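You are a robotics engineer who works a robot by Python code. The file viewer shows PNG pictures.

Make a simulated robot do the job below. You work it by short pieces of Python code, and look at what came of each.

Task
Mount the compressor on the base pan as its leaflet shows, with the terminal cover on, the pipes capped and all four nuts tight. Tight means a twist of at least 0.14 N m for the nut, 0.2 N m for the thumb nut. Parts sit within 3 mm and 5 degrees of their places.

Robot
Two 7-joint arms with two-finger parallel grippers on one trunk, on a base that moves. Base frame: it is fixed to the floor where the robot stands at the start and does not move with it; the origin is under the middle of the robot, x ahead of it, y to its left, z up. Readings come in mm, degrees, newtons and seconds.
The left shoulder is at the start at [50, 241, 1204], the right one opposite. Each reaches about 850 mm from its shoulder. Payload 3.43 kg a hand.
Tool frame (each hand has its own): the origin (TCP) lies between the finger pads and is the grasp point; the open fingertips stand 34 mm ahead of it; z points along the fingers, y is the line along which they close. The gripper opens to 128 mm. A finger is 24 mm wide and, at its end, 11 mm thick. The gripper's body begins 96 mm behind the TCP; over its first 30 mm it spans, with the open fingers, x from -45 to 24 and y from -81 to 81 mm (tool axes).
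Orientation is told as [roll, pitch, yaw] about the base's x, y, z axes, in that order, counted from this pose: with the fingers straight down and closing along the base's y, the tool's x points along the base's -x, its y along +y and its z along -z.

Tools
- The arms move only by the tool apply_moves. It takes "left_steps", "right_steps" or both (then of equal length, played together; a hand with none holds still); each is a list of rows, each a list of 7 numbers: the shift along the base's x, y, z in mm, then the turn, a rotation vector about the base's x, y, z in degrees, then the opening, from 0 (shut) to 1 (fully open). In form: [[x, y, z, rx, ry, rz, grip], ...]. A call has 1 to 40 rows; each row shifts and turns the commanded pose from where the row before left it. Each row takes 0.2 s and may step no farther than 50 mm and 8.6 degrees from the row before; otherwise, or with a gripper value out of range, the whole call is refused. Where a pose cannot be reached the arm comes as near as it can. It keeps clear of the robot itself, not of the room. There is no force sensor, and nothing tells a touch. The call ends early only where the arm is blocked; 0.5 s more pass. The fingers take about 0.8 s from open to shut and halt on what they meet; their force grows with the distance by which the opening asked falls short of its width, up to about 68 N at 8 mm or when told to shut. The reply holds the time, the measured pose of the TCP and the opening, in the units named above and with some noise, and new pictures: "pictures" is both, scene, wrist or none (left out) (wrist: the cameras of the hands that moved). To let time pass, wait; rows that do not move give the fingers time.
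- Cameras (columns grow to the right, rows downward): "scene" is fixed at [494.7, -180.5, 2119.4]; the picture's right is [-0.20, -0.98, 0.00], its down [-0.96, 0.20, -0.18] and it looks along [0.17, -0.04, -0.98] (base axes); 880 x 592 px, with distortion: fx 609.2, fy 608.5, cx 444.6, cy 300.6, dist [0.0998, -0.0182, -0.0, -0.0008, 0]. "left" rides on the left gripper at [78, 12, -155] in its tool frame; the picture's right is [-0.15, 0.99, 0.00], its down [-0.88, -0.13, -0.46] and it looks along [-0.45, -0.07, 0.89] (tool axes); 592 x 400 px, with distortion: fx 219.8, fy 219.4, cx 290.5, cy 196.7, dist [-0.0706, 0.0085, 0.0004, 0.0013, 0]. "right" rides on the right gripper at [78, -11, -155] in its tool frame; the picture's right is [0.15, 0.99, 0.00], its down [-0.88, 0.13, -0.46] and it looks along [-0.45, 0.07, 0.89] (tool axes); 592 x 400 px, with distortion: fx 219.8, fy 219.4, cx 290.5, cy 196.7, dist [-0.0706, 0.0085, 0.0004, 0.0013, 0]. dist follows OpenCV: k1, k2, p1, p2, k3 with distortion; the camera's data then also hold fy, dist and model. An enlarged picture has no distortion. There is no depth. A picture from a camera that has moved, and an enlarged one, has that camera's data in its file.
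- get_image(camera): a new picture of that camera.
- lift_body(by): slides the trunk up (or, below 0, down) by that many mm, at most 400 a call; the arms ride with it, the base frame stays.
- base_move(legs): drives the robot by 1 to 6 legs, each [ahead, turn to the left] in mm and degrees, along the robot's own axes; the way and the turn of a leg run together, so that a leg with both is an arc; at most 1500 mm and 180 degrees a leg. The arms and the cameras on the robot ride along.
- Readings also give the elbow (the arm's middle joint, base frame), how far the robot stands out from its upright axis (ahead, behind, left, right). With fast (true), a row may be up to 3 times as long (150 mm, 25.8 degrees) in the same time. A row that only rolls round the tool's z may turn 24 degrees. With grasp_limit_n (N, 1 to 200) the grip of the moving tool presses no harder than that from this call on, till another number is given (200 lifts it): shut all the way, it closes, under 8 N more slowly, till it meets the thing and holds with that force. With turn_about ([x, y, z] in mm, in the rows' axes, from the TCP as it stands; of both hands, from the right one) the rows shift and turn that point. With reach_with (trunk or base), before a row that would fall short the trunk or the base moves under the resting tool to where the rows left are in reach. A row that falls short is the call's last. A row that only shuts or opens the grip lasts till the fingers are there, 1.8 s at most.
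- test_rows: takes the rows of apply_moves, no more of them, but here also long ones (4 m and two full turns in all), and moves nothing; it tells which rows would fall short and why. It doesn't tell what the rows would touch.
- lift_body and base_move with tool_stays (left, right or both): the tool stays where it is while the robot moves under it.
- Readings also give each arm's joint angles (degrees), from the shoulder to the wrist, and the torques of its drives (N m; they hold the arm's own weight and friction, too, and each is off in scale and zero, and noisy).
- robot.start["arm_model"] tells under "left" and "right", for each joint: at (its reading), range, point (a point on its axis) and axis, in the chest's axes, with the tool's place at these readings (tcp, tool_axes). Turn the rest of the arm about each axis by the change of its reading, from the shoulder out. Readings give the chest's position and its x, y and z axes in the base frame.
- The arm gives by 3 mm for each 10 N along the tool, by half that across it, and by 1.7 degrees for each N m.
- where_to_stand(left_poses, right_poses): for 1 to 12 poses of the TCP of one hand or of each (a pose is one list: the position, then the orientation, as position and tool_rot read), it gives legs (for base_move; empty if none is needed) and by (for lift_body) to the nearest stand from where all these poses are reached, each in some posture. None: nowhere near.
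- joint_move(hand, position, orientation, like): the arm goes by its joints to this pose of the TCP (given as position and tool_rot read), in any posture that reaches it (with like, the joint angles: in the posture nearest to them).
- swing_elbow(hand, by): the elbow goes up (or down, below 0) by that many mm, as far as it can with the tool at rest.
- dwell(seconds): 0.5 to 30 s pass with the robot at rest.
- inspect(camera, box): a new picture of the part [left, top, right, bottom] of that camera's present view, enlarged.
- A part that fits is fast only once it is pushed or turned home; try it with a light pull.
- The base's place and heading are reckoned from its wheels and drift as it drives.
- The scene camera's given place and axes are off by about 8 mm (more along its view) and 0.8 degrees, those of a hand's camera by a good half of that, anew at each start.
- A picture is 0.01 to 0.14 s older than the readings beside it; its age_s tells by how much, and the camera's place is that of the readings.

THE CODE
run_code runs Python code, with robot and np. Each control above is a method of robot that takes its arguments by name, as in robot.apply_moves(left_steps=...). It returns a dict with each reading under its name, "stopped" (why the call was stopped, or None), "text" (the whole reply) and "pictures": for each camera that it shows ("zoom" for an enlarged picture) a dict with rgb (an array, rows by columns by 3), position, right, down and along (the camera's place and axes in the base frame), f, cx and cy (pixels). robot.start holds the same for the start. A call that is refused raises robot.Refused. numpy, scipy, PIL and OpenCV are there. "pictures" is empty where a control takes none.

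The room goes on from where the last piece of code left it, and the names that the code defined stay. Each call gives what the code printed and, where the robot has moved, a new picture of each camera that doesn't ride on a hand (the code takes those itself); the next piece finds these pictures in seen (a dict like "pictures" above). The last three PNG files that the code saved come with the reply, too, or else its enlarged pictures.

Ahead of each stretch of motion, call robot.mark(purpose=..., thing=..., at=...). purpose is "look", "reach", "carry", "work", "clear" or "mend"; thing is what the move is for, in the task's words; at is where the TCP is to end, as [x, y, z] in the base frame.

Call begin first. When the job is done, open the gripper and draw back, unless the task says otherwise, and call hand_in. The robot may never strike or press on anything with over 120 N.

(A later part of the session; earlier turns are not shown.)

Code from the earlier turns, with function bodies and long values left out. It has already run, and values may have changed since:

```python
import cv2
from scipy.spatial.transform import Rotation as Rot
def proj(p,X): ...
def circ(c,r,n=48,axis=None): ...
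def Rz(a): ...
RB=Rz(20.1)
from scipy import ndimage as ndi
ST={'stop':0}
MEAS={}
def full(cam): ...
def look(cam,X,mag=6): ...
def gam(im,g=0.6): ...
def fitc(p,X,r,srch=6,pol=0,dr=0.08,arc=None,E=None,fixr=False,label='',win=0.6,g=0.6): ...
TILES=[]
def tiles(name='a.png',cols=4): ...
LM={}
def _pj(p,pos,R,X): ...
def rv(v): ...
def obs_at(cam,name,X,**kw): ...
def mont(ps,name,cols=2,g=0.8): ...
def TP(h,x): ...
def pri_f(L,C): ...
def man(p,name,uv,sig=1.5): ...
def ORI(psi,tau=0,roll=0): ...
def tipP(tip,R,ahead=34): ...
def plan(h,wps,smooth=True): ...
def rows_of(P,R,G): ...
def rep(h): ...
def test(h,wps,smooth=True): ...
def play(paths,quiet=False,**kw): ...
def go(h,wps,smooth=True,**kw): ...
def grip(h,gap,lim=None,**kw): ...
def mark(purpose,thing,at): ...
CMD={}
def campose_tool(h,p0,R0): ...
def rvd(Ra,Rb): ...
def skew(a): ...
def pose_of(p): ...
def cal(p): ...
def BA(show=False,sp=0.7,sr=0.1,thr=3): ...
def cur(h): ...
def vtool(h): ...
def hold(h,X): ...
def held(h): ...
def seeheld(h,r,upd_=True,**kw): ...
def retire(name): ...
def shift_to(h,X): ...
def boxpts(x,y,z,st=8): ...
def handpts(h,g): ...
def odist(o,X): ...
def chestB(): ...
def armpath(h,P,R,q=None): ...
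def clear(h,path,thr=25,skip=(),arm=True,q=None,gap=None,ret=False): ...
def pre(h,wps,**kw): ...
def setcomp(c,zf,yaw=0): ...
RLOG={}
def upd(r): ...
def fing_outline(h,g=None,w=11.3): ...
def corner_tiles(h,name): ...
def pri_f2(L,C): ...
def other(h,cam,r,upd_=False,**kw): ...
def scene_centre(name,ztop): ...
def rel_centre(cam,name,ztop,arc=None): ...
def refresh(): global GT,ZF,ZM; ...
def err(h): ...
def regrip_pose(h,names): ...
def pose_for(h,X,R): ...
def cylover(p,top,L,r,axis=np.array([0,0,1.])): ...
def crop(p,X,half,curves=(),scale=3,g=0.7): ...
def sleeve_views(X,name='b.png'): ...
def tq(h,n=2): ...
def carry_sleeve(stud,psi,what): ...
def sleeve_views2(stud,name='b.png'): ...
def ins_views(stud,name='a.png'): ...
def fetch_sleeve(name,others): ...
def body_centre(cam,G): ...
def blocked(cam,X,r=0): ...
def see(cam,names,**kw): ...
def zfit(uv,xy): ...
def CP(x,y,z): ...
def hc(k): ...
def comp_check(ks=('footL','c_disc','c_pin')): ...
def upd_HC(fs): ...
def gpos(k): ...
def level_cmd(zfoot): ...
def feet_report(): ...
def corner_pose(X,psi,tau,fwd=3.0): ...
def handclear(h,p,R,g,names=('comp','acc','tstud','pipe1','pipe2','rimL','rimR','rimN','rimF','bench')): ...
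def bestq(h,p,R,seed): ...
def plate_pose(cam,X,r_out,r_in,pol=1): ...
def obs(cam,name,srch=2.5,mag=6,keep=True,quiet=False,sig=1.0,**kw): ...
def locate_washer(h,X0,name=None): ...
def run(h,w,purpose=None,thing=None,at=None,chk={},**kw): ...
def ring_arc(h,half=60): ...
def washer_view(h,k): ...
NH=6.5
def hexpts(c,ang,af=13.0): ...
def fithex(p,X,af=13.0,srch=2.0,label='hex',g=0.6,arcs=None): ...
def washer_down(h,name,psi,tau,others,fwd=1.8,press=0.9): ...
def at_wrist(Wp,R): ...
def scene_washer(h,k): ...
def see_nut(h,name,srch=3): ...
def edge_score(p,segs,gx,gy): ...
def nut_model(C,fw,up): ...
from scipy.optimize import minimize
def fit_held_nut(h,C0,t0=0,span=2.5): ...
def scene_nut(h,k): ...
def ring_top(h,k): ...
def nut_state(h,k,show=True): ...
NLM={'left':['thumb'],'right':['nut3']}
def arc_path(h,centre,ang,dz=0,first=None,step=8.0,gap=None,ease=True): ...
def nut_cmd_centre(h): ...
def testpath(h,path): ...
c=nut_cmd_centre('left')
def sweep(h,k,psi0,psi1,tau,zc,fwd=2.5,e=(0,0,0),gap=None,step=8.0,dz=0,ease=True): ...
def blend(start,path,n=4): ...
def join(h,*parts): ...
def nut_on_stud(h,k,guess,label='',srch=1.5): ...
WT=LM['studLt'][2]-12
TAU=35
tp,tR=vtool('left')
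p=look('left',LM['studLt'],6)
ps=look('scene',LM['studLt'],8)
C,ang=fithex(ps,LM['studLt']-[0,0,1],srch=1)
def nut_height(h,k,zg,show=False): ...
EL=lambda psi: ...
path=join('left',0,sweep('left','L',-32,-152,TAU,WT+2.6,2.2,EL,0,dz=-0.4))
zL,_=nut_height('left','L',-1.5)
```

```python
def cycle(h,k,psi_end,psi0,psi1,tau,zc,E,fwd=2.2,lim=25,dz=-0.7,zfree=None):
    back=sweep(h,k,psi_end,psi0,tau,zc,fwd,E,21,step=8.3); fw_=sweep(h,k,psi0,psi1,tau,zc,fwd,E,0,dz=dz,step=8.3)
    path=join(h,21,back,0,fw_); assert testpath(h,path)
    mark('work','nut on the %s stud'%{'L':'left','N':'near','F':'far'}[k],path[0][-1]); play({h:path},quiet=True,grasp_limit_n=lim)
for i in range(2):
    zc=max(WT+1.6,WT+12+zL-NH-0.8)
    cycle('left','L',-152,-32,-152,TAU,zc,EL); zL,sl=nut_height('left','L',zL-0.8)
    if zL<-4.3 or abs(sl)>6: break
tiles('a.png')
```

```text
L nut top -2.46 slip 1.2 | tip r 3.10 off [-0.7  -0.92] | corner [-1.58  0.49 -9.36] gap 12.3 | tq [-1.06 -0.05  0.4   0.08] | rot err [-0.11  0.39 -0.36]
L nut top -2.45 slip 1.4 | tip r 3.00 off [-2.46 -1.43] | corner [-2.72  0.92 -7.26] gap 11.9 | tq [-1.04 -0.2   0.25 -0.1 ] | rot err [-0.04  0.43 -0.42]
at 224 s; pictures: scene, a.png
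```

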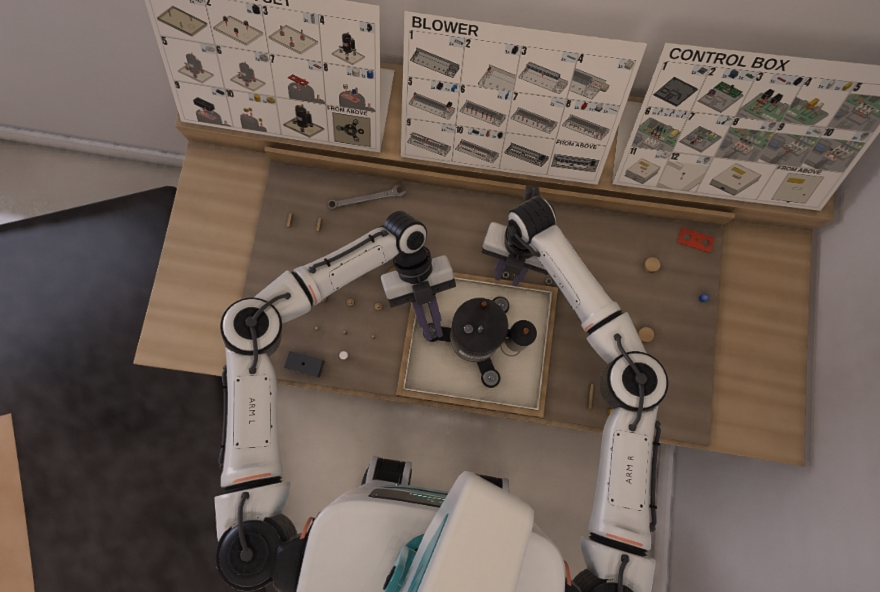

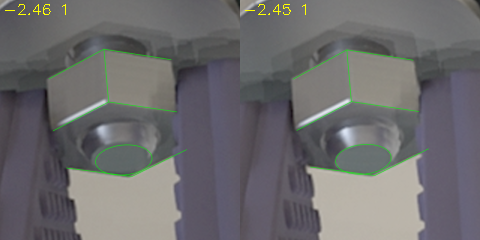

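```python
S=LM['studLt']; p=look('left',S-[0,0,8],6); ps=look('scene',S,10); 
f=fitc(p,S,2.95,srch=2.5,dr=0.03,flat=1.5,win=0.22,g=1.0); S2_=f['C']; TILES.clear()
mont([crop(p,S2_-[0,0,9],130,[circ(S2_-[0,0,12],14.9),circ(S2_-[0,0,12],4.5),circ(S2_-[0,0,21],19.9)],3,0.6),crop(ps,S,97,[],4,0.6)],'a.png',g=1)
for s in sorted(RLOG)[-8:]: print(s,RLOG[s]['time'],RLOG[s]['left_joint torques'],RLOG[s]['left_finger_gap'])
print(ST['r']['text'])
```

```text
101 190.2 [6.37, 0.01, 7.06, 1.58, -0.76, 0.25, 0.09] 12.2
102 191.4 [7.15, 0.02, 7.22, 1.37, -0.71, 0.69, -0.04] 12.3
103 192.4 [4.82, -0.76, 5.06, 0.58, -0.13, 0.42, 0.1] 12.3
104 196.1 [10.21, -0.68, 7.42, 0.16, 0.24, 1.46, -0.13] 12.3
105 200.5 [7.72, -0.19, 7.5, 1.65, -0.54, 0.07, -0.02] 20.9
106 205.2 [11.97, -0.03, 9.01, -1.05, 0.17, 0.08, -0.02] 12.3
107 214.4 [12.06, 0.95, 7.68, -1.06, -0.05, 0.4, 0.08] 12.3
108 223.9 [12.33, 0.28, 8.1, -1.04, -0.2, 0.25, -0.1] 11.9
time: 223.9
left_position: [680.3, -199.3, 906.4]
left_tool_rot: [-0.2, -35.4, -172.4]
left_finger_gap: 11.9
left_joint angles: [86.0, 19.8, -103.8, 65.6, 126.6, -86.9, -112.1]
left_joint torques: [12.33, 0.28, 8.1, -1.04, -0.2, 0.25, -0.1]
left_elbow: [679.8, 75.5, 1176.3]
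right_position: [750.3, -374.7, 928.6]
right_tool_rot: [0.1, -7.8, 149.9]
right_finger_gap: 26.2
right_joint angles: [87.1, 6.0, -93.6, 46.6, -83.4, 90.4, 50.5]
right_joint torques: [16.77, -0.33, 5.59, -0.2, 0.09, 0.02, -0.02]
right_elbow: [493.9, -477.6, 1185.8]
left joints allow a turn about the tool's z of: [60.0, -300.0]
trunk travel left (down, up): [-375.0, 26.0]
robot x, y, heading: [242.5, -114.2, -20.2]
stands out: [690.0, 280.0, 398.0, 319.0]
chest position: [241.6, -115.0, 1205.5]
chest axes: [[0.9393, -0.3432, 0.0004], [0.3432, 0.9393, 0.0002], [-0.0004, 0.0, 1.0]]
at 224 s; pictures: a.png
```

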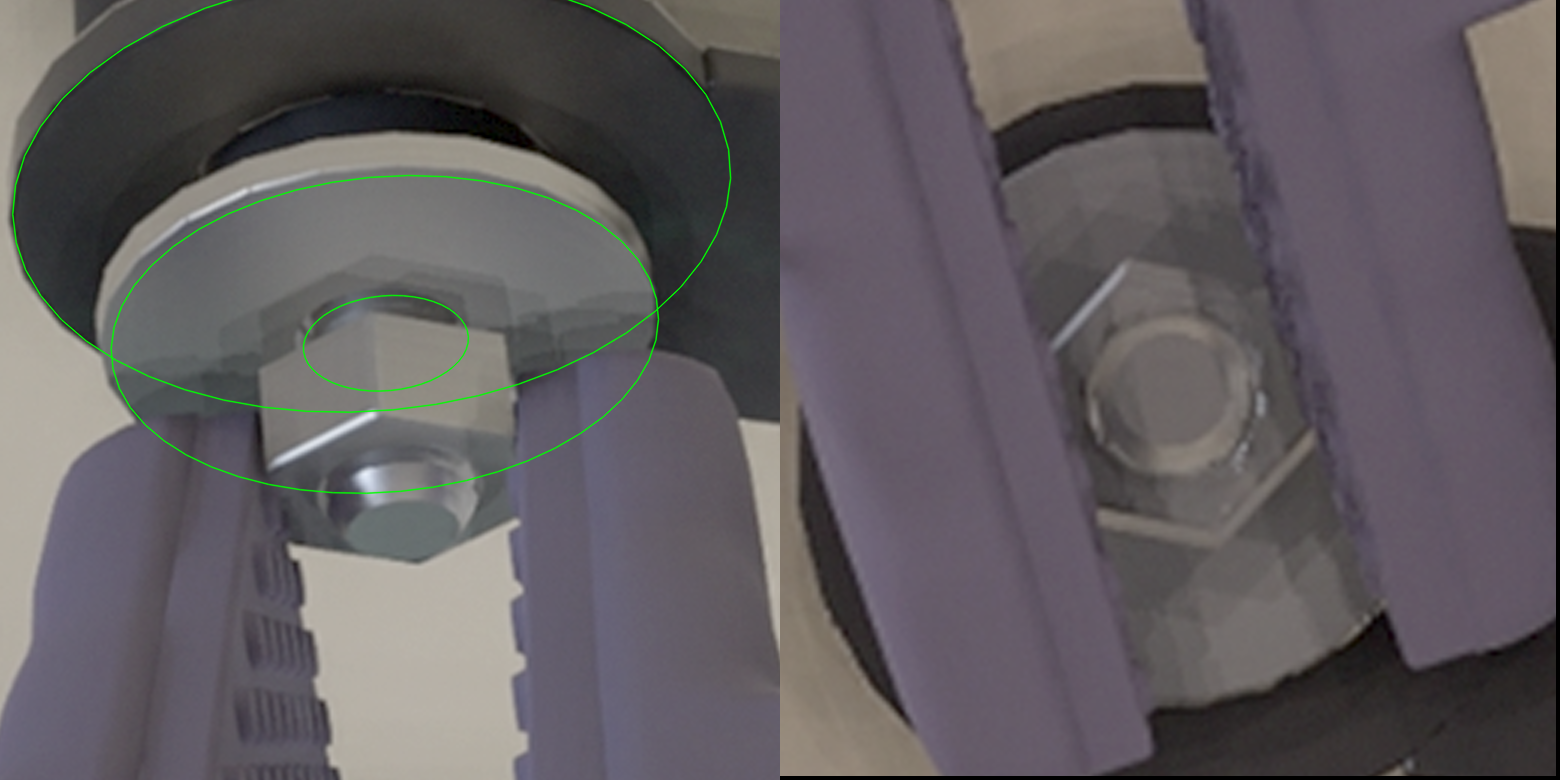

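```python
def cycle(h,k,psi_end,psi0,psi1,tau,zc,E,fwd=2.2,lim=25,dz=-0.45,press=0):
    back=sweep(h,k,psi_end,psi0,tau,zc,fwd,E,21,step=8.3); P,Rs,G=sweep(h,k,psi0,psi1,tau,zc,fwd,E,0,dz=dz,step=8.3)
    P[:,2]-=press*np.minimum(1,np.arange(len(P))/3)
    path=join(h,21,back,0,(P,Rs,G)); assert testpath(h,path)
    mark('work','nut on the %s stud'%{'L':'left','N':'near','F':'far'}[k],path[0][-1]); play({h:path},quiet=True,grasp_limit_n=lim)
cycle('left','L',-152,-32,-152,TAU,WT+2.6,EL,press=2.2); zL,sl=nut_height('left','L',-2.8); print(tq('left',1)); tiles('a.png')
```

```text
L nut top -2.76 slip -1.6 | tip r 2.95 off [-0.34 -1.08] | corner [-2.25  0.78 -8.41] gap 11.9 | tq [-0.76  0.1   0.63 -0.09] | rot err [ 0.1   0.51 -0.23]
[array([10.93, -0.31,  7.78, -0.76,  0.1 ,  0.63, -0.09])]
at 233 s; pictures: scene, a.png
```

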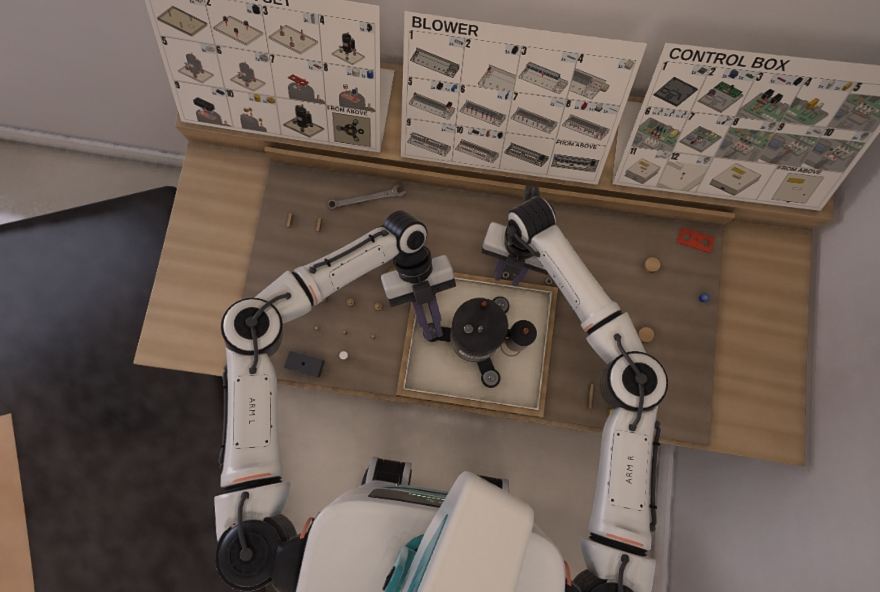

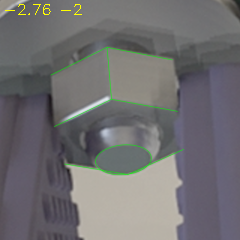

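```python
import inspect as _ins
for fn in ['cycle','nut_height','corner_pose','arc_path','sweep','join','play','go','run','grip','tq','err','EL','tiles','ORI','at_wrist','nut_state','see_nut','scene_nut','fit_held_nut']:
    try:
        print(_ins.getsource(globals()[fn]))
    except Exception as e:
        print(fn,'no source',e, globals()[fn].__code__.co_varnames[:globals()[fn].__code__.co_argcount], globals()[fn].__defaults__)
tiles('a.png')
```

```text
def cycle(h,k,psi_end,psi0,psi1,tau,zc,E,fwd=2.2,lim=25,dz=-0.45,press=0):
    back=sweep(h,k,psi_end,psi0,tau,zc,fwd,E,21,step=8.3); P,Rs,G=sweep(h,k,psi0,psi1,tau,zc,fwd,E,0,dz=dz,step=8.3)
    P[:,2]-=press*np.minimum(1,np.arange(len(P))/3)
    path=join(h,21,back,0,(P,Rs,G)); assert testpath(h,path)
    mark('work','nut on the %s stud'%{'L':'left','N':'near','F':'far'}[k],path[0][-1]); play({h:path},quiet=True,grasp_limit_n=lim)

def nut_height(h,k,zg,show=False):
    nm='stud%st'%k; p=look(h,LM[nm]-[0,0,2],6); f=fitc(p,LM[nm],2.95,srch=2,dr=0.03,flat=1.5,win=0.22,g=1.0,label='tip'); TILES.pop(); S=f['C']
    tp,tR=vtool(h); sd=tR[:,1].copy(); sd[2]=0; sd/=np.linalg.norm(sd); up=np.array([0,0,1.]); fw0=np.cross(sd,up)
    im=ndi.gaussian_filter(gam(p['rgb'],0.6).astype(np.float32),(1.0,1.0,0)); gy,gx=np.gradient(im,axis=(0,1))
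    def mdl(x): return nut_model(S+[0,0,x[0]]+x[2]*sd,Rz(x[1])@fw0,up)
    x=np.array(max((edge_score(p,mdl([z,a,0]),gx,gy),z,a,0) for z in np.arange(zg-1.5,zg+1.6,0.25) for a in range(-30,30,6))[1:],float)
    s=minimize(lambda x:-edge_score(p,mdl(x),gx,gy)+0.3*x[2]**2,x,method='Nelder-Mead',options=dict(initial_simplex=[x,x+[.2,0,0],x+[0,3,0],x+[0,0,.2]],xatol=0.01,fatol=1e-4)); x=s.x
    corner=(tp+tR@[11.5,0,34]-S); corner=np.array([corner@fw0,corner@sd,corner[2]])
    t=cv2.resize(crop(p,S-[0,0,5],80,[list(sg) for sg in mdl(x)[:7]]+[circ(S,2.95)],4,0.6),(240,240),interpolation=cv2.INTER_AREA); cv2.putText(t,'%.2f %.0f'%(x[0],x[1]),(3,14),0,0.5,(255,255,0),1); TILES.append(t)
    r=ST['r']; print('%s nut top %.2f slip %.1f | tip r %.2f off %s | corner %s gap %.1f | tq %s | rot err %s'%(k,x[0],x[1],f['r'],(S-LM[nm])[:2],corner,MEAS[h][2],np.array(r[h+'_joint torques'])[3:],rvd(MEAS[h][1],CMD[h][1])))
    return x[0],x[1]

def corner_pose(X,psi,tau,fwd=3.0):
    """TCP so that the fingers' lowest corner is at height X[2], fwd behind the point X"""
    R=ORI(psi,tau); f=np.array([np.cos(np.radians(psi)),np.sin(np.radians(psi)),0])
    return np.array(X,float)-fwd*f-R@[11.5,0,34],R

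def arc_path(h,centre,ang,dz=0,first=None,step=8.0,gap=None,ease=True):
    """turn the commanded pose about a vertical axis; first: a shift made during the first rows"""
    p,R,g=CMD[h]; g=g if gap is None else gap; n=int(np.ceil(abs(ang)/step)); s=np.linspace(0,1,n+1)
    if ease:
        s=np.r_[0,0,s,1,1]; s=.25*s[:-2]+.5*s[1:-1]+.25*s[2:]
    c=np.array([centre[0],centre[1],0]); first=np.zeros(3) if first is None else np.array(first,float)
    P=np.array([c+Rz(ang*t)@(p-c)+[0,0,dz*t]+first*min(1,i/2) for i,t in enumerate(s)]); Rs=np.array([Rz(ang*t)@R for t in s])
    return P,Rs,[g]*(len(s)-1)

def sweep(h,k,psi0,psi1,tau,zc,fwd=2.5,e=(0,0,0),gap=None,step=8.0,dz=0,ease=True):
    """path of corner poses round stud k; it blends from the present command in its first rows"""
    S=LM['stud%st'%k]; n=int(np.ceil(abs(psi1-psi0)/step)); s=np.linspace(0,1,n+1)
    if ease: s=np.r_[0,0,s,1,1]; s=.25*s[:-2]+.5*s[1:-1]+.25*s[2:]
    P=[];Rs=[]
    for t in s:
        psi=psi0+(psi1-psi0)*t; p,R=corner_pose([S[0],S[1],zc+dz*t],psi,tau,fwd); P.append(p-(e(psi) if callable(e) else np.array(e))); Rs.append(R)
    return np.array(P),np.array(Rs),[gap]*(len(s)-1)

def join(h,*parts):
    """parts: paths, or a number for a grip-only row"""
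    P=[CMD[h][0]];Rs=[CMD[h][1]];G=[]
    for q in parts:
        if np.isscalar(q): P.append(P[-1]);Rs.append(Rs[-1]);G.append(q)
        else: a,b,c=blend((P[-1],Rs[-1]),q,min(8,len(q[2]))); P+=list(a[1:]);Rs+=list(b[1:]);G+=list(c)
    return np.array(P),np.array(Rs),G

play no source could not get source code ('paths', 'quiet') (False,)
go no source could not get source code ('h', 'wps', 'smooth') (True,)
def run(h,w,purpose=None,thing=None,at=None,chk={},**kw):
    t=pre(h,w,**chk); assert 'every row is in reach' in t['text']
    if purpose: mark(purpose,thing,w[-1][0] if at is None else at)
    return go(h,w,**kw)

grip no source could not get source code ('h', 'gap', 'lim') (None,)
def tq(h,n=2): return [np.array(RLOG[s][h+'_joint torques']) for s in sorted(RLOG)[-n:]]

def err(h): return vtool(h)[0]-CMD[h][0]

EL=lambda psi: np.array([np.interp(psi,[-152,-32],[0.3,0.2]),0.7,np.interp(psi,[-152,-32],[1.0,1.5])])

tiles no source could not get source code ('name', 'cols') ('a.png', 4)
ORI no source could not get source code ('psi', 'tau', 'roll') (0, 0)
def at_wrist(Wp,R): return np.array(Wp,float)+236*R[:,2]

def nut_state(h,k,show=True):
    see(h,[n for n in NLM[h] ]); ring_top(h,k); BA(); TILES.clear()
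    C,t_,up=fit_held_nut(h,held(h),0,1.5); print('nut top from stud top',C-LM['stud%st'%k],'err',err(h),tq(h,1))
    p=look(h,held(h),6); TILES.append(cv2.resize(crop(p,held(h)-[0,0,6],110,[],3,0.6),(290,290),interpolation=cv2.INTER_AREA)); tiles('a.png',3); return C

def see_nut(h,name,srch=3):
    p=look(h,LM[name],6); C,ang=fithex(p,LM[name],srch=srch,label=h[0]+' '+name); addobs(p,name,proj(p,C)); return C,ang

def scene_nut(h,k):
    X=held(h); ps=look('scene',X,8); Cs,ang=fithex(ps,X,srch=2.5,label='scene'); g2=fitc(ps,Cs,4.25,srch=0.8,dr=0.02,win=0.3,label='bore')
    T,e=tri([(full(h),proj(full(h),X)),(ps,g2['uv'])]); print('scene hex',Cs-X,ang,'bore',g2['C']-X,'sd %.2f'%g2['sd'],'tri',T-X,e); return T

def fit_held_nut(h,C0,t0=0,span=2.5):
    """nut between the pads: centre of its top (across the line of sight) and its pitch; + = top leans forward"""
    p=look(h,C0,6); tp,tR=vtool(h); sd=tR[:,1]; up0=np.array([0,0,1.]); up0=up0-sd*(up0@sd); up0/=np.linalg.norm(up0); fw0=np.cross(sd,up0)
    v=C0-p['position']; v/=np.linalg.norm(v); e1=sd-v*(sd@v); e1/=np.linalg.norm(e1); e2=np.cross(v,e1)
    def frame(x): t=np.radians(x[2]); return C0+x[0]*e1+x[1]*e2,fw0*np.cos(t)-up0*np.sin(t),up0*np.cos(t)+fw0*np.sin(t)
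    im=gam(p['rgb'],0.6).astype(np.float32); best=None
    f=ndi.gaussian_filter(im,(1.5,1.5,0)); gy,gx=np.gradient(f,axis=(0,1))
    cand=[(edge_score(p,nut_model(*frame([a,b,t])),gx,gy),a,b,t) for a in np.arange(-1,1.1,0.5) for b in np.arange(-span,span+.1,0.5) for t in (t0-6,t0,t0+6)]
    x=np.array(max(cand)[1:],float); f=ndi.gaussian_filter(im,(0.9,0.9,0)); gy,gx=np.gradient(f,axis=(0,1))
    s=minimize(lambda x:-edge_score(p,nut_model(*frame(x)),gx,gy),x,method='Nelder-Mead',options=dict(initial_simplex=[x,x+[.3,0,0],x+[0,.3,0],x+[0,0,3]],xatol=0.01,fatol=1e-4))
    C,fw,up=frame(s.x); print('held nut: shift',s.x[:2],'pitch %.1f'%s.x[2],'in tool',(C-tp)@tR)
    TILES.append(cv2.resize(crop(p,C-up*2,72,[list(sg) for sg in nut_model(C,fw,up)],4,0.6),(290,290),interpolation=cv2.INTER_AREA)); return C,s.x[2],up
at 233 s; pictures: none, as the robot has not moved
```

```python
zL,sl=nut_height('left','L',-2.76)
from PIL import Image
p=full('left'); Image.fromarray(p['rgb']).save('b.png')
p=full('scene'); Image.fromarray(p['rgb']).save('c.png')
tiles('a.png')
print(CMD['left'],CMD['right'],WT,zc if 'zc' in globals() else None, ST['r']['left_joint angles'] if 'left_joint angles' in ST['r'] else list(ST['r'].keys()))
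```

```text
L nut top -2.76 slip -1.6 | tip r 2.95 off [-0.35 -1.08] | corner [-2.25  0.78 -8.41] gap 11.9 | tq [-0.76  0.1   0.63 -0.09] | rot err [ 0.1   0.51 -0.23]
(array([709.49,  46.3 , 902.61]), array([[ 0.72,  0.47, -0.51],
       [ 0.38, -0.88, -0.27],
       [-0.57,  0.  , -0.82]]), 0) (array([837.15, -93.32, 929.37]), array([[ 0.98, -0.17, -0.14],
       [-0.17, -0.98,  0.02],
       [-0.14, -0.  , -0.99]]), 26) 869.2156893828396 871.4602834457572 [85.3, 19.7, -103.1, 65.2, 125.8, -87.2, -111.9]
at 233 s; pictures: b.png, c.png, a.png
```

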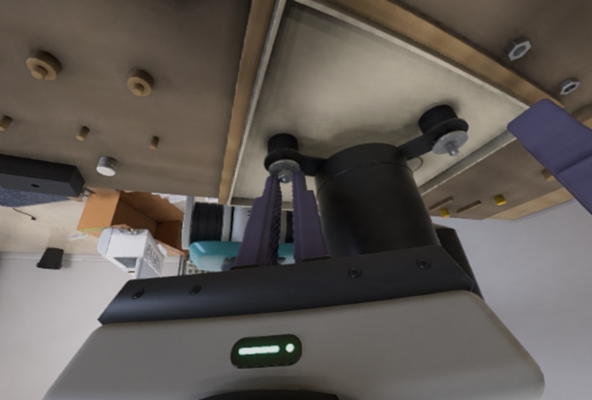

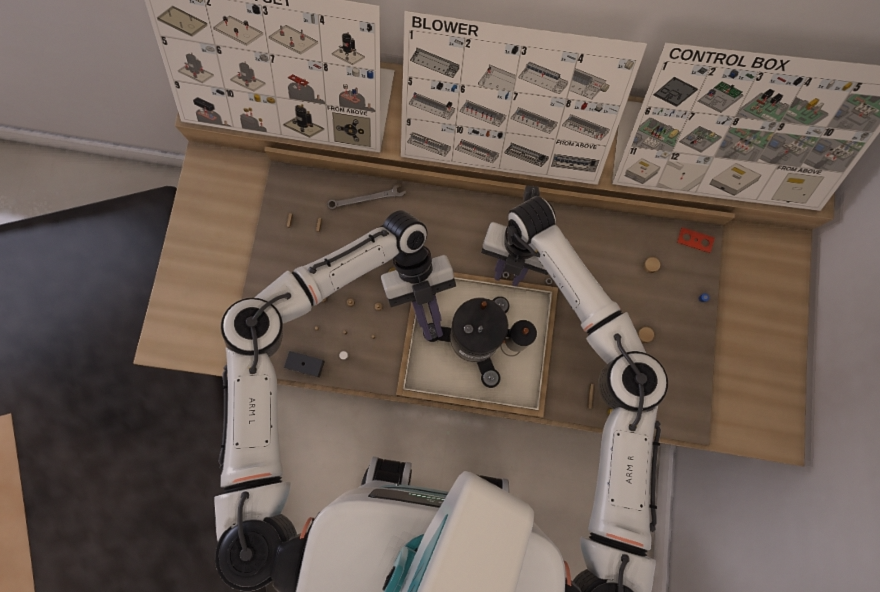

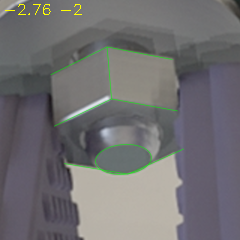

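```python
cycle('left','L',-152,-32,-152,TAU,WT+2.2,EL,press=1.8)
zL,sl=nut_height('left','L',-3.1); tiles('a.png'); print(ST['r']['time'] if 'time' in ST['r'] else '')
```

```text
L nut top -3.27 slip 0.8 | tip r 2.95 off [-0.46 -1.11] | corner [-2.38  0.79 -7.89] gap 12.4 | tq [-0.54  0.14  1.08 -0.01] | rot err [ 0.36  0.53 -0.  ]
242.4
at 242 s; pictures: scene, a.png
```

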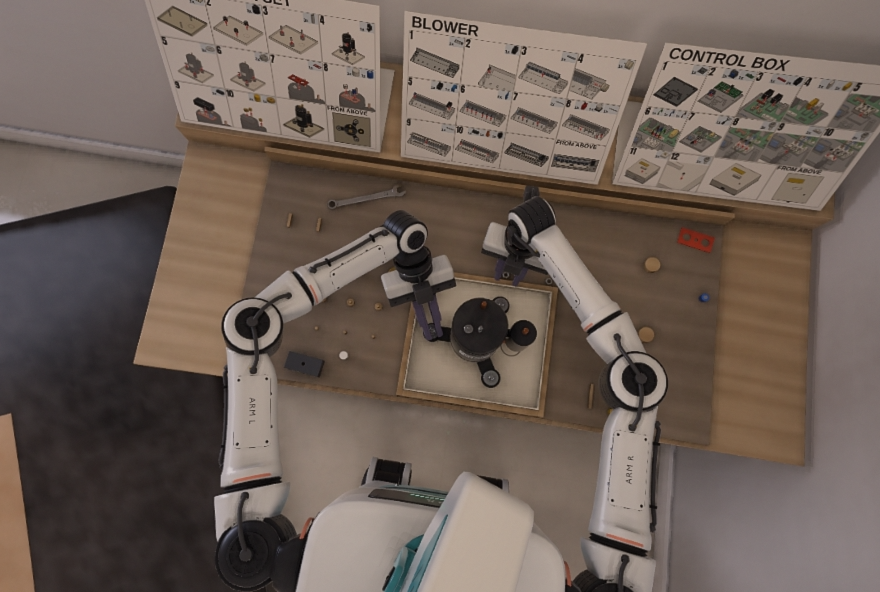

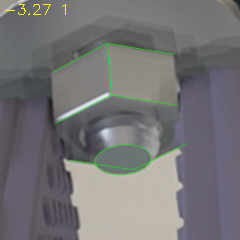

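```python
TILES.clear()
for i in range(4):
    z0=zL
    cycle('left','L',-152,-32,-152,TAU,WT+1.9,EL,press=0.6)
    zL,sl=nut_height('left','L',z0-0.42); print('   err',err('left'))
    if z0-zL<0.15 or zL<-5.1 or abs(sl)>8: break
tiles('a.png')
```

```text
L nut top -3.58 slip -0.1 | tip r 2.94 off [ 0.64 -0.94] | corner [-1.22  0.73 -8.36] gap 12.4 | tq [-0.74 -0.03  0.28 -0.07] | rot err [-0.11  0.39 -0.46]
   err [ 0.6  -1.31  3.78]
L nut top -4.09 slip 4.7 | tip r 2.96 off [-1.64 -0.73] | corner [-2.53  0.82 -7.97] gap 12.4 | tq [-0.41  0.53  0.67 -0.13] | rot err [-0.07  0.3  -0.56]
   err [-0.44 -0.55  4.17]
L nut top -4.56 slip 2.4 | tip r 2.97 off [-2.12 -2.07] | corner [-2.5   0.92 -7.31] gap 12.1 | tq [-1.31 -0.26  0.26 -0.09] | rot err [-0.12  0.39 -0.16]
   err [-0.94 -1.98  4.83]
L nut top -4.67 slip -0.4 | tip r 2.90 off [1.73 0.69] | corner [ 1.07  0.51 -9.25] gap 12.1 | tq [-1.18 -0.25  0.66 -0.08] | rot err [ 0.08  0.38 -0.47]
   err [-0.31 -0.74  2.89]
at 279 s; pictures: scene, a.png
```

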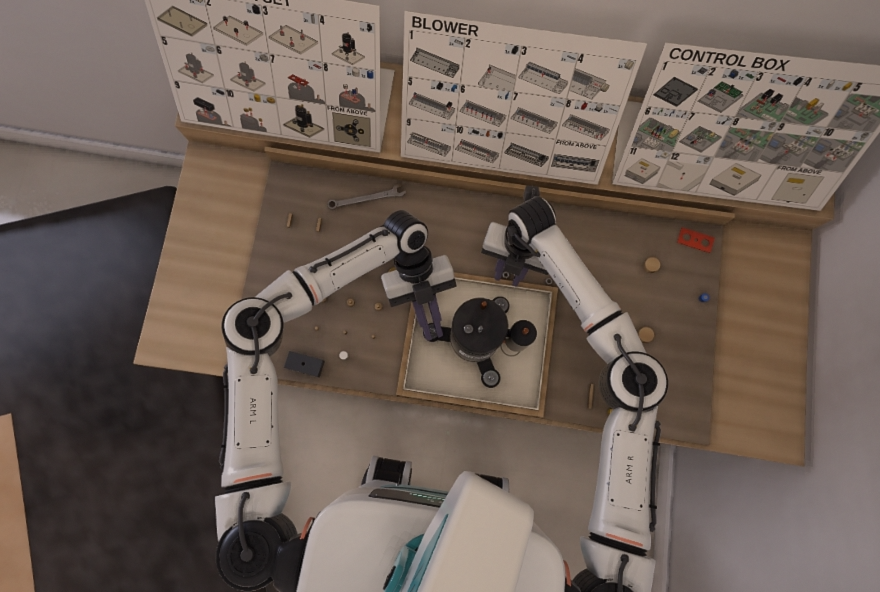

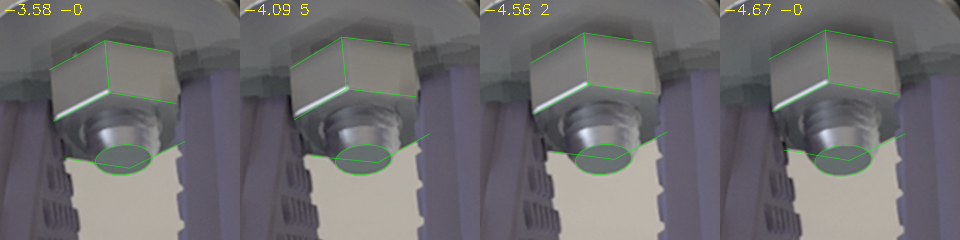

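```python
S=LM['studLt']; p=look('left',S-[0,0,7],6)
Image.fromarray(crop(p,S-[0,0,7],150,[],3,0.55)).save('a.png')
print(tq('left',3)); print(vtool('left')[0],CMD['left'][0])
p=look('right',S-[0,0,7],6); print(np.linalg.norm(p['position']-S), proj(full('right'),S))
try: Image.fromarray(crop(p,S-[0,0,7],100,[],4,0.55)).save('b.png')
except Exception as e: print(e)
```

```text
[array([11.17, -0.84,  8.55, -0.41,  0.53,  0.67, -0.13]), array([10.77,  1.02,  7.09, -1.31, -0.26,  0.26, -0.09]), array([11.29,  0.09,  7.39, -1.18, -0.25,  0.66, -0.08])]
[709.18  45.56 906.4 ] [709.49  46.3  903.51]
341.06210374677374 [197.3 255. ]
at 279 s; pictures: a.png, b.png
```

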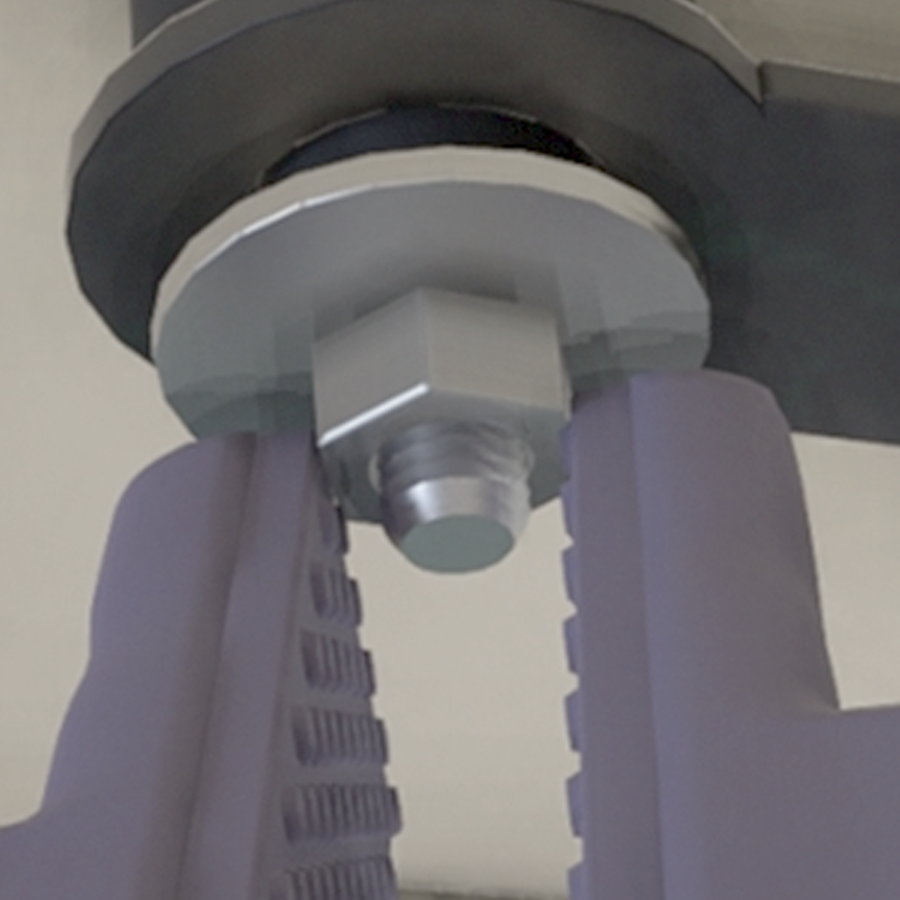

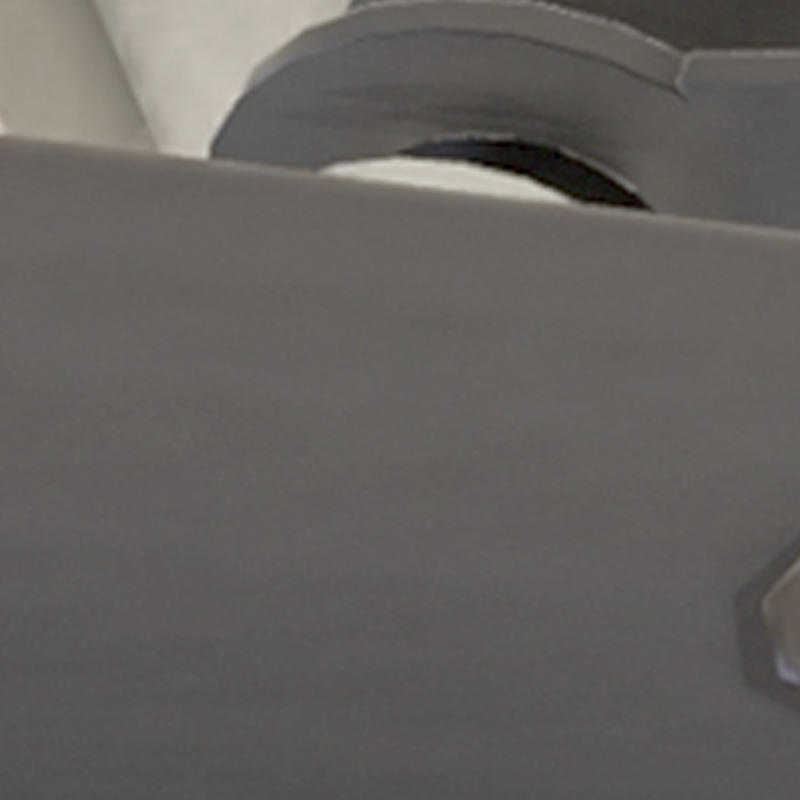

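```python
TILES.clear()
cycle('left','L',-152,-32,-152,TAU,WT+0.9,EL,press=0.0,lim=30)
zL,sl=nut_height('left','L',-5.2); print('   err',err('left'))
tiles('a.png')
S=LM['studLt']; p=look('left',S-[0,0,7],6)
Image.fromarray(crop(p,S-[0,0,7],150,[],2,0.55)).save('b.png')
```

```text
L nut top -5.19 slip 4.8 | tip r 2.92 off [ 1.39 -0.73] | corner [-0.09  0.68 -9.01] gap 12.0 | tq [ 0.17  0.32  0.34 -0.06] | rot err [-0.05  0.09 -0.4 ]
   err [ 0.17 -1.62  3.58]
at 288 s; pictures: scene, a.png, b.png
```

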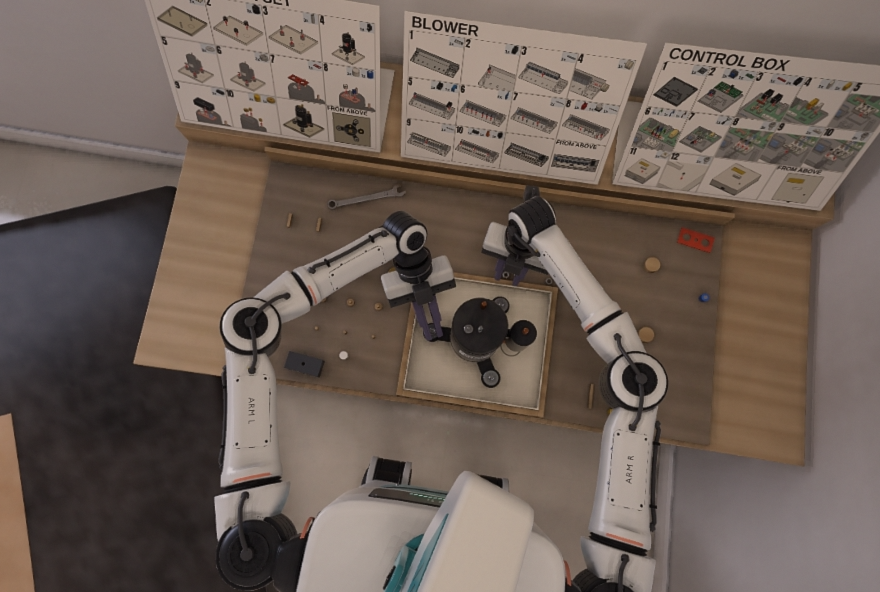

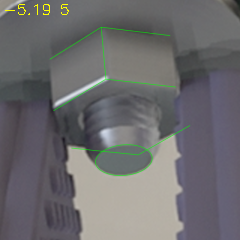

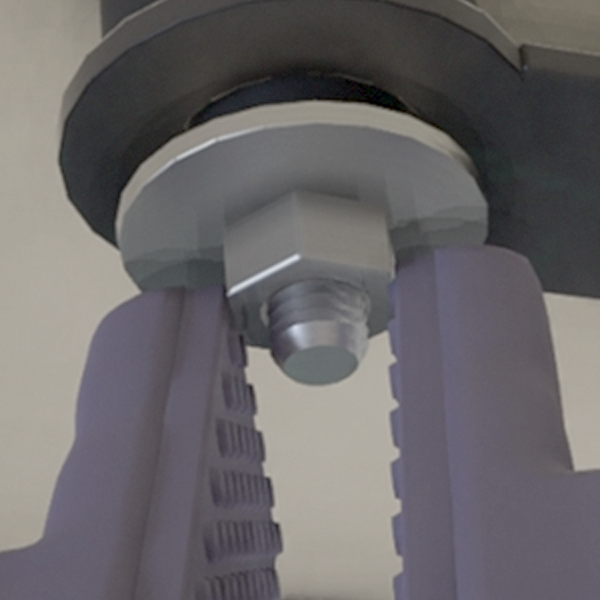

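```python
TILES.clear()
back=sweep('left','L',-152,-32,TAU,WT+0.9,2.2,EL,21,step=8.3); path=join('left',21,back); assert testpath('left',path)
mark('work','nut on the left stud',path[0][-1]); play({'left':path},quiet=True,grasp_limit_n=35)
zL,sl=nut_height('left','L',-5.2); print('   err',err('left'),tq('left',1))
tiles('a.png')
S=LM['studLt']; p=look('left',S-[0,0,7],6)
Image.fromarray(crop(p,S-[0,0,7],150,[],2,0.55)).save('b.png')
```

```text
L nut top -5.03 slip 13.2 | tip r 2.95 off [-0.01 -0.55] | corner [-0.98 -0.29 -8.7 ] gap 20.7 | tq [ 1.54 -0.47  0.07  0.  ] | rot err [-0.21  0.13  0.13]
   err [ 1.08 -0.69  3.94] [array([ 7.84, -0.41,  7.46,  1.54, -0.47,  0.07,  0.  ])]
at 292 s; pictures: scene, a.png, b.png
```

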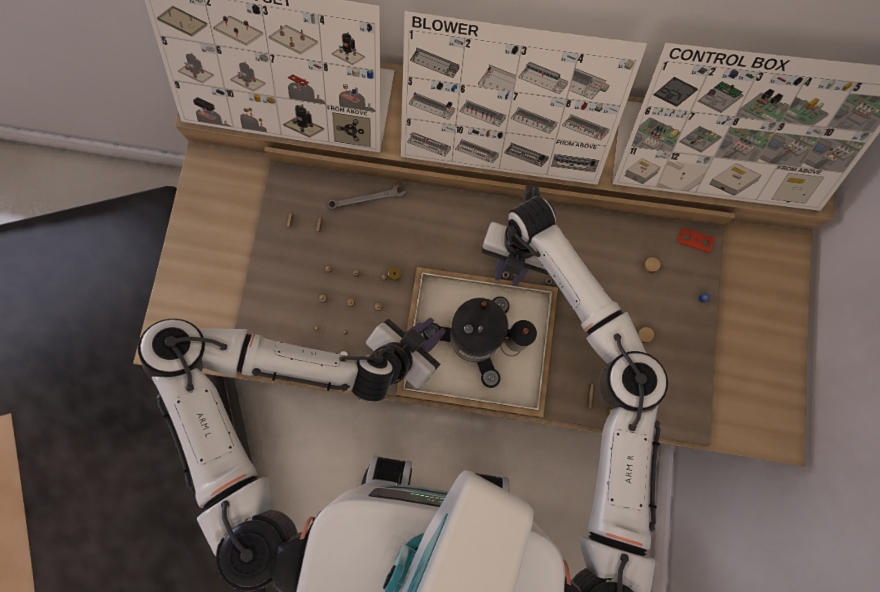

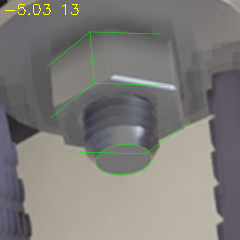

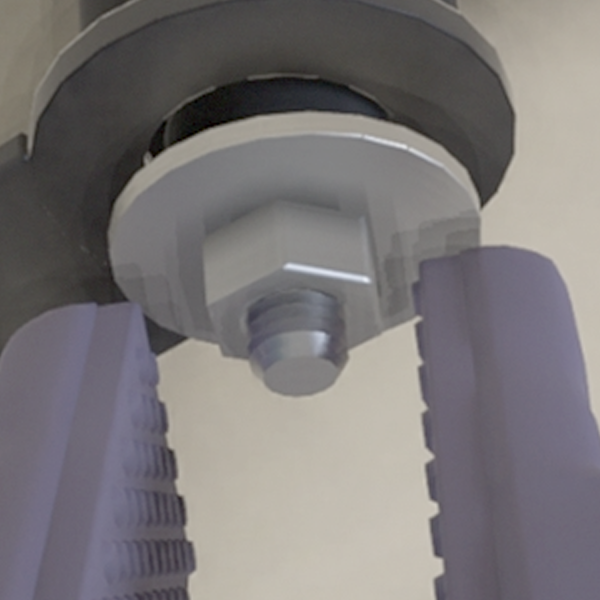

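```python
ks=sorted(RLOG)[-26:]
r=RLOG[ks[-1]]; print([k for k in r.keys()])
for s in ks:
    r=RLOG[s]
    print(s, np.round(RB@np.array(r['left_position']),1) if 'left_position' in r else '', r['left_joint torques'], r['left_joint angles'][:4], r.get('left_opening'))
tiles('a.png')
```

```text
['stopped', 'time', 'left_position', 'left_tool_rot', 'left_finger_gap', 'left_joint angles', 'left_joint torques', 'left_elbow', 'right_position', 'right_tool_rot', 'right_finger_gap', 'right_joint angles', 'right_joint torques', 'right_elbow', "left joints allow a turn about the tool's z of", 'trunk travel left (down, up)', 'robot x, y, heading', 'stands out', 'chest position', 'chest axes']
91 [980.9 360.8 893.8] [11.74, 0.62, 6.26, 0.29, -0.11, 0.56, -0.02] [78.7, 37.5, -89.2, 47.1] None
92 [980.8 360.6 893.8] [11.7, 0.99, 6.33, 0.65, -0.14, 0.42, 0.03] [78.7, 37.5, -89.2, 47.1] None
93 [980.9 360.3 893.5] [11.78, 1.35, 6.78, 0.37, -0.13, 0.46, 0.01] [78.7, 37.6, -89.2, 47.3] None
94 [981.  360.3 893.5] [11.92, 0.96, 6.45, 0.27, -0.1, 0.49, 0.01] [78.7, 37.6, -89.2, 47.3] None
95 [981.  360.3 893.6] [11.94, 0.74, 6.27, 0.37, -0.13, 0.48, 0.03] [78.7, 37.6, -89.2, 47.3] None
96 [980.9 360.3 893.6] [11.62, 0.73, 6.22, 0.62, -0.1, 0.5, 0.0] [78.7, 37.6, -89.2, 47.3] None
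97 [981.5 360.2 893. ] [11.54, 0.66, 6.3, 0.24, -0.1, 0.48, 0.06] [78.7, 37.5, -89.2, 47.3] None
98 [994.8 360.7 869. ] [11.9, 1.19, 4.88, 0.39, -0.17, 0.53, 0.16] [75.9, 31.6, -87.0, 35.8] None
99 [994.5 361.2 868.6] [12.08, 0.95, 5.02, 0.64, -0.08, 0.55, 0.03] [75.9, 31.6, -87.1, 36.0] None
100 [683.   51.9 918.5] [6.49, 0.19, 7.43, 1.4, -0.64, 0.22, 0.08] [75.6, 46.5, -99.2, 134.0] None
101 [683.6  51.8 911.4] [6.37, 0.01, 7.06, 1.58, -0.76, 0.25, 0.09] [74.7, 45.9, -99.7, 133.0] None
102 [684.3  51.  908.2] [7.15, 0.02, 7.22, 1.37, -0.71, 0.69, -0.04] [74.2, 45.7, -99.8, 132.7] None
103 [684.2  51.1 908. ] [4.82, -0.76, 5.06, 0.58, -0.13, 0.42, 0.1] [73.9, 45.8, -99.8, 132.8] None
104 [714.4  49.4 907.3] [10.21, -0.68, 7.42, 0.16, 0.24, 1.46, -0.13] [82.0, 18.2, -98.5, 58.7] None
105 [689.   47.8 907.4] [7.72, -0.19, 7.5, 1.65, -0.54, 0.07, -0.02] [85.0, 42.1, -107.9, 130.1] None
106 [708.   46.2 906.5] [11.97, -0.03, 9.01, -1.05, 0.17, 0.08, -0.02] [85.3, 19.8, -102.7, 65.4] None
107 [707.3  46.4 906.9] [12.06, 0.95, 7.68, -1.06, -0.05, 0.4, 0.08] [85.9, 19.8, -104.0, 65.7] None
108 [707.4  46.6 906.4] [12.33, 0.28, 8.1, -1.04, -0.2, 0.25, -0.1] [86.0, 19.8, -103.8, 65.6] None
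109 [709.4  45.9 907.2] [10.93, -0.31, 7.78, -0.76, 0.1, 0.63, -0.09] [85.3, 19.7, -103.1, 65.2] None
110 [709.6  45.8 907.7] [10.13, -0.95, 7.2, -0.54, 0.14, 1.08, -0.01] [85.5, 19.4, -103.5, 64.9] None
111 [709.   45.7 907.6] [10.9, -0.33, 7.33, -0.74, -0.03, 0.28, -0.07] [86.4, 20.0, -104.0, 66.0] None
112 [709.3  45.9 907.4] [11.17, -0.84, 8.55, -0.41, 0.53, 0.67, -0.13] [85.3, 19.8, -102.6, 65.4] None
113 [707.5  45.4 908.1] [10.77, 1.02, 7.09, -1.31, -0.26, 0.26, -0.09] [85.9, 20.1, -103.2, 65.9] None
114 [707.9  45.3 908.6] [11.29, 0.09, 7.39, -1.18, -0.25, 0.66, -0.08] [86.3, 19.5, -104.2, 65.3] None
115 [707.8  45.5 908.3] [11.48, 0.57, 8.41, 0.17, 0.32, 0.34, -0.06] [85.7, 20.1, -103.2, 66.0] None
116 [688.4  46.3 908.2] [7.84, -0.41, 7.46, 1.54, -0.47, 0.07, 0.0] [87.7, 41.4, -110.3, 130.2] None
at 292 s; pictures: none, as the robot has not moved
```

```python
TILES.clear()
EL=lambda psi: np.array([np.interp(psi,[-152,-32],[0.1,0.4]),np.interp(psi,[-152,-32],[-0.4,0.0]),np.interp(psi,[-152,-32],[3.2,3.6])])
p0,R0,_=sweep('left','L',-32,-33,TAU,WT+1.3,2.2,EL,21,ease=False)
dn=(np.array([CMD['left'][0],p0[0]]),np.array([R0[0],R0[0]]),[21])
print(p0[0]-CMD['left'][0])
st=sweep('left','L',-32,-152,TAU,WT+1.3,2.2,EL,0,dz=-0.2,step=8.3)
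path=join('left',dn,21,0,st); assert testpath('left',path)
mark('work','nut on the left stud',path[0][-1]); play({'left':path},quiet=True,grasp_limit_n=35)
zL,sl=nut_height('left','L',-5.5); print('   err',err('left'),tq('left',1))
tiles('a.png')
S=LM['studLt']; p=look('left',S-[0,0,7],6)
Image.fromarray(crop(p,S-[0,0,7],150,[],2,0.55)).save('b.png')
```

```text
[-0.2  0.7 -1.7]
L nut top -5.88 slip 22.6 | tip r 2.96 off [-0.62 -1.08] | corner [ -1.98   0.69 -10.5 ] gap 12.5 | tq [-0.79  0.13  0.18 -0.13] | rot err [ 0.17  0.55 -0.19]
   err [-0.14 -2.24  3.59] [array([11.8 ,  0.29,  8.32, -0.79,  0.13,  0.18, -0.13])]
at 297 s; pictures: scene, a.png, b.png
```

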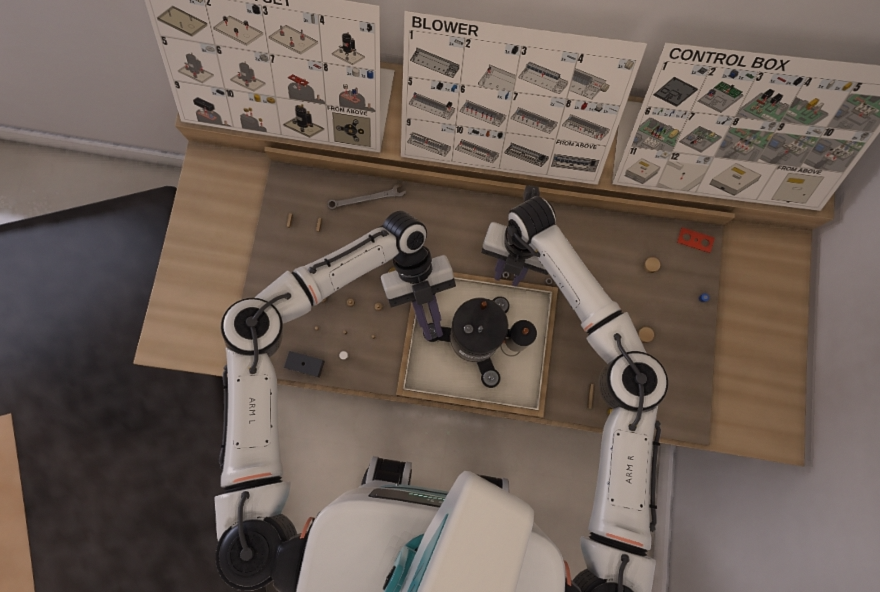

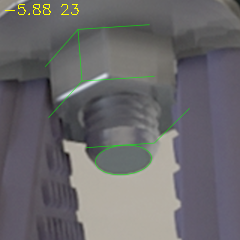

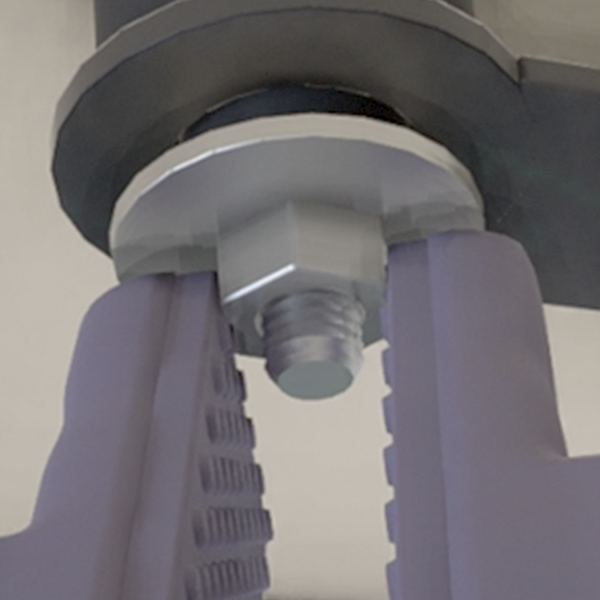

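```python
TILES.clear()
def j7(h): return ST['r'][h+'_joint torques'][6]
def tighten(h,k,psi_end,psi0,psi1,tau,zc,E,fwd=2.2,lim=35,part=30,stop=0.3,back=True):
    name='nut on the %s stud'%{'L':'left','N':'near','F':'far'}[k]
    a=psi0
    while a>psi1+1e-6:
        b=max(psi1,a-part); st=sweep(h,k,a,b,tau,zc,fwd,E,0,step=8.3,ease=False)
        path=join(h,21,sweep(h,k,psi_end,psi0,tau,zc,fwd,E,21,step=8.3),0,st) if (a==psi0 and back) else join(h,st)
        assert testpath(h,path); mark('work',name,path[0][-1]); play({h:path},quiet=True,grasp_limit_n=lim)
        a=b; print('psi',a,'tq',ST['r'][h+'_joint torques'],'gap',ST['r'][h+'_finger_gap'],'rot',rvd(MEAS[h][1],CMD[h][1]))
        if abs(j7(h))>stop: break
    return a
psiL=tighten('left','L',-152,-32,-152,TAU,WT+1.3,EL,part=40)
S=LM['studLt']; p=look('left',S-[0,0,7],6)
Image.fromarray(crop(p,S-[0,0,7],150,[],2,0.55)).save('b.png')
```

```text
psi -72 tq [6.25, -1.19, 4.25, 0.26, -0.41, 0.14, 0.15] gap 6.9 rot [-0.31 -0.01 -0.56]
psi -112 tq [8.01, -0.79, 5.4, -0.67, -0.85, 0.88, -0.17] gap 6.9 rot [-0.22  0.26  0.08]
psi -152 tq [8.9, -0.93, 4.51, -0.55, -0.93, 1.49, -0.08] gap 6.9 rot [-0.54  0.84  0.06]
at 307 s; pictures: scene, b.png
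```

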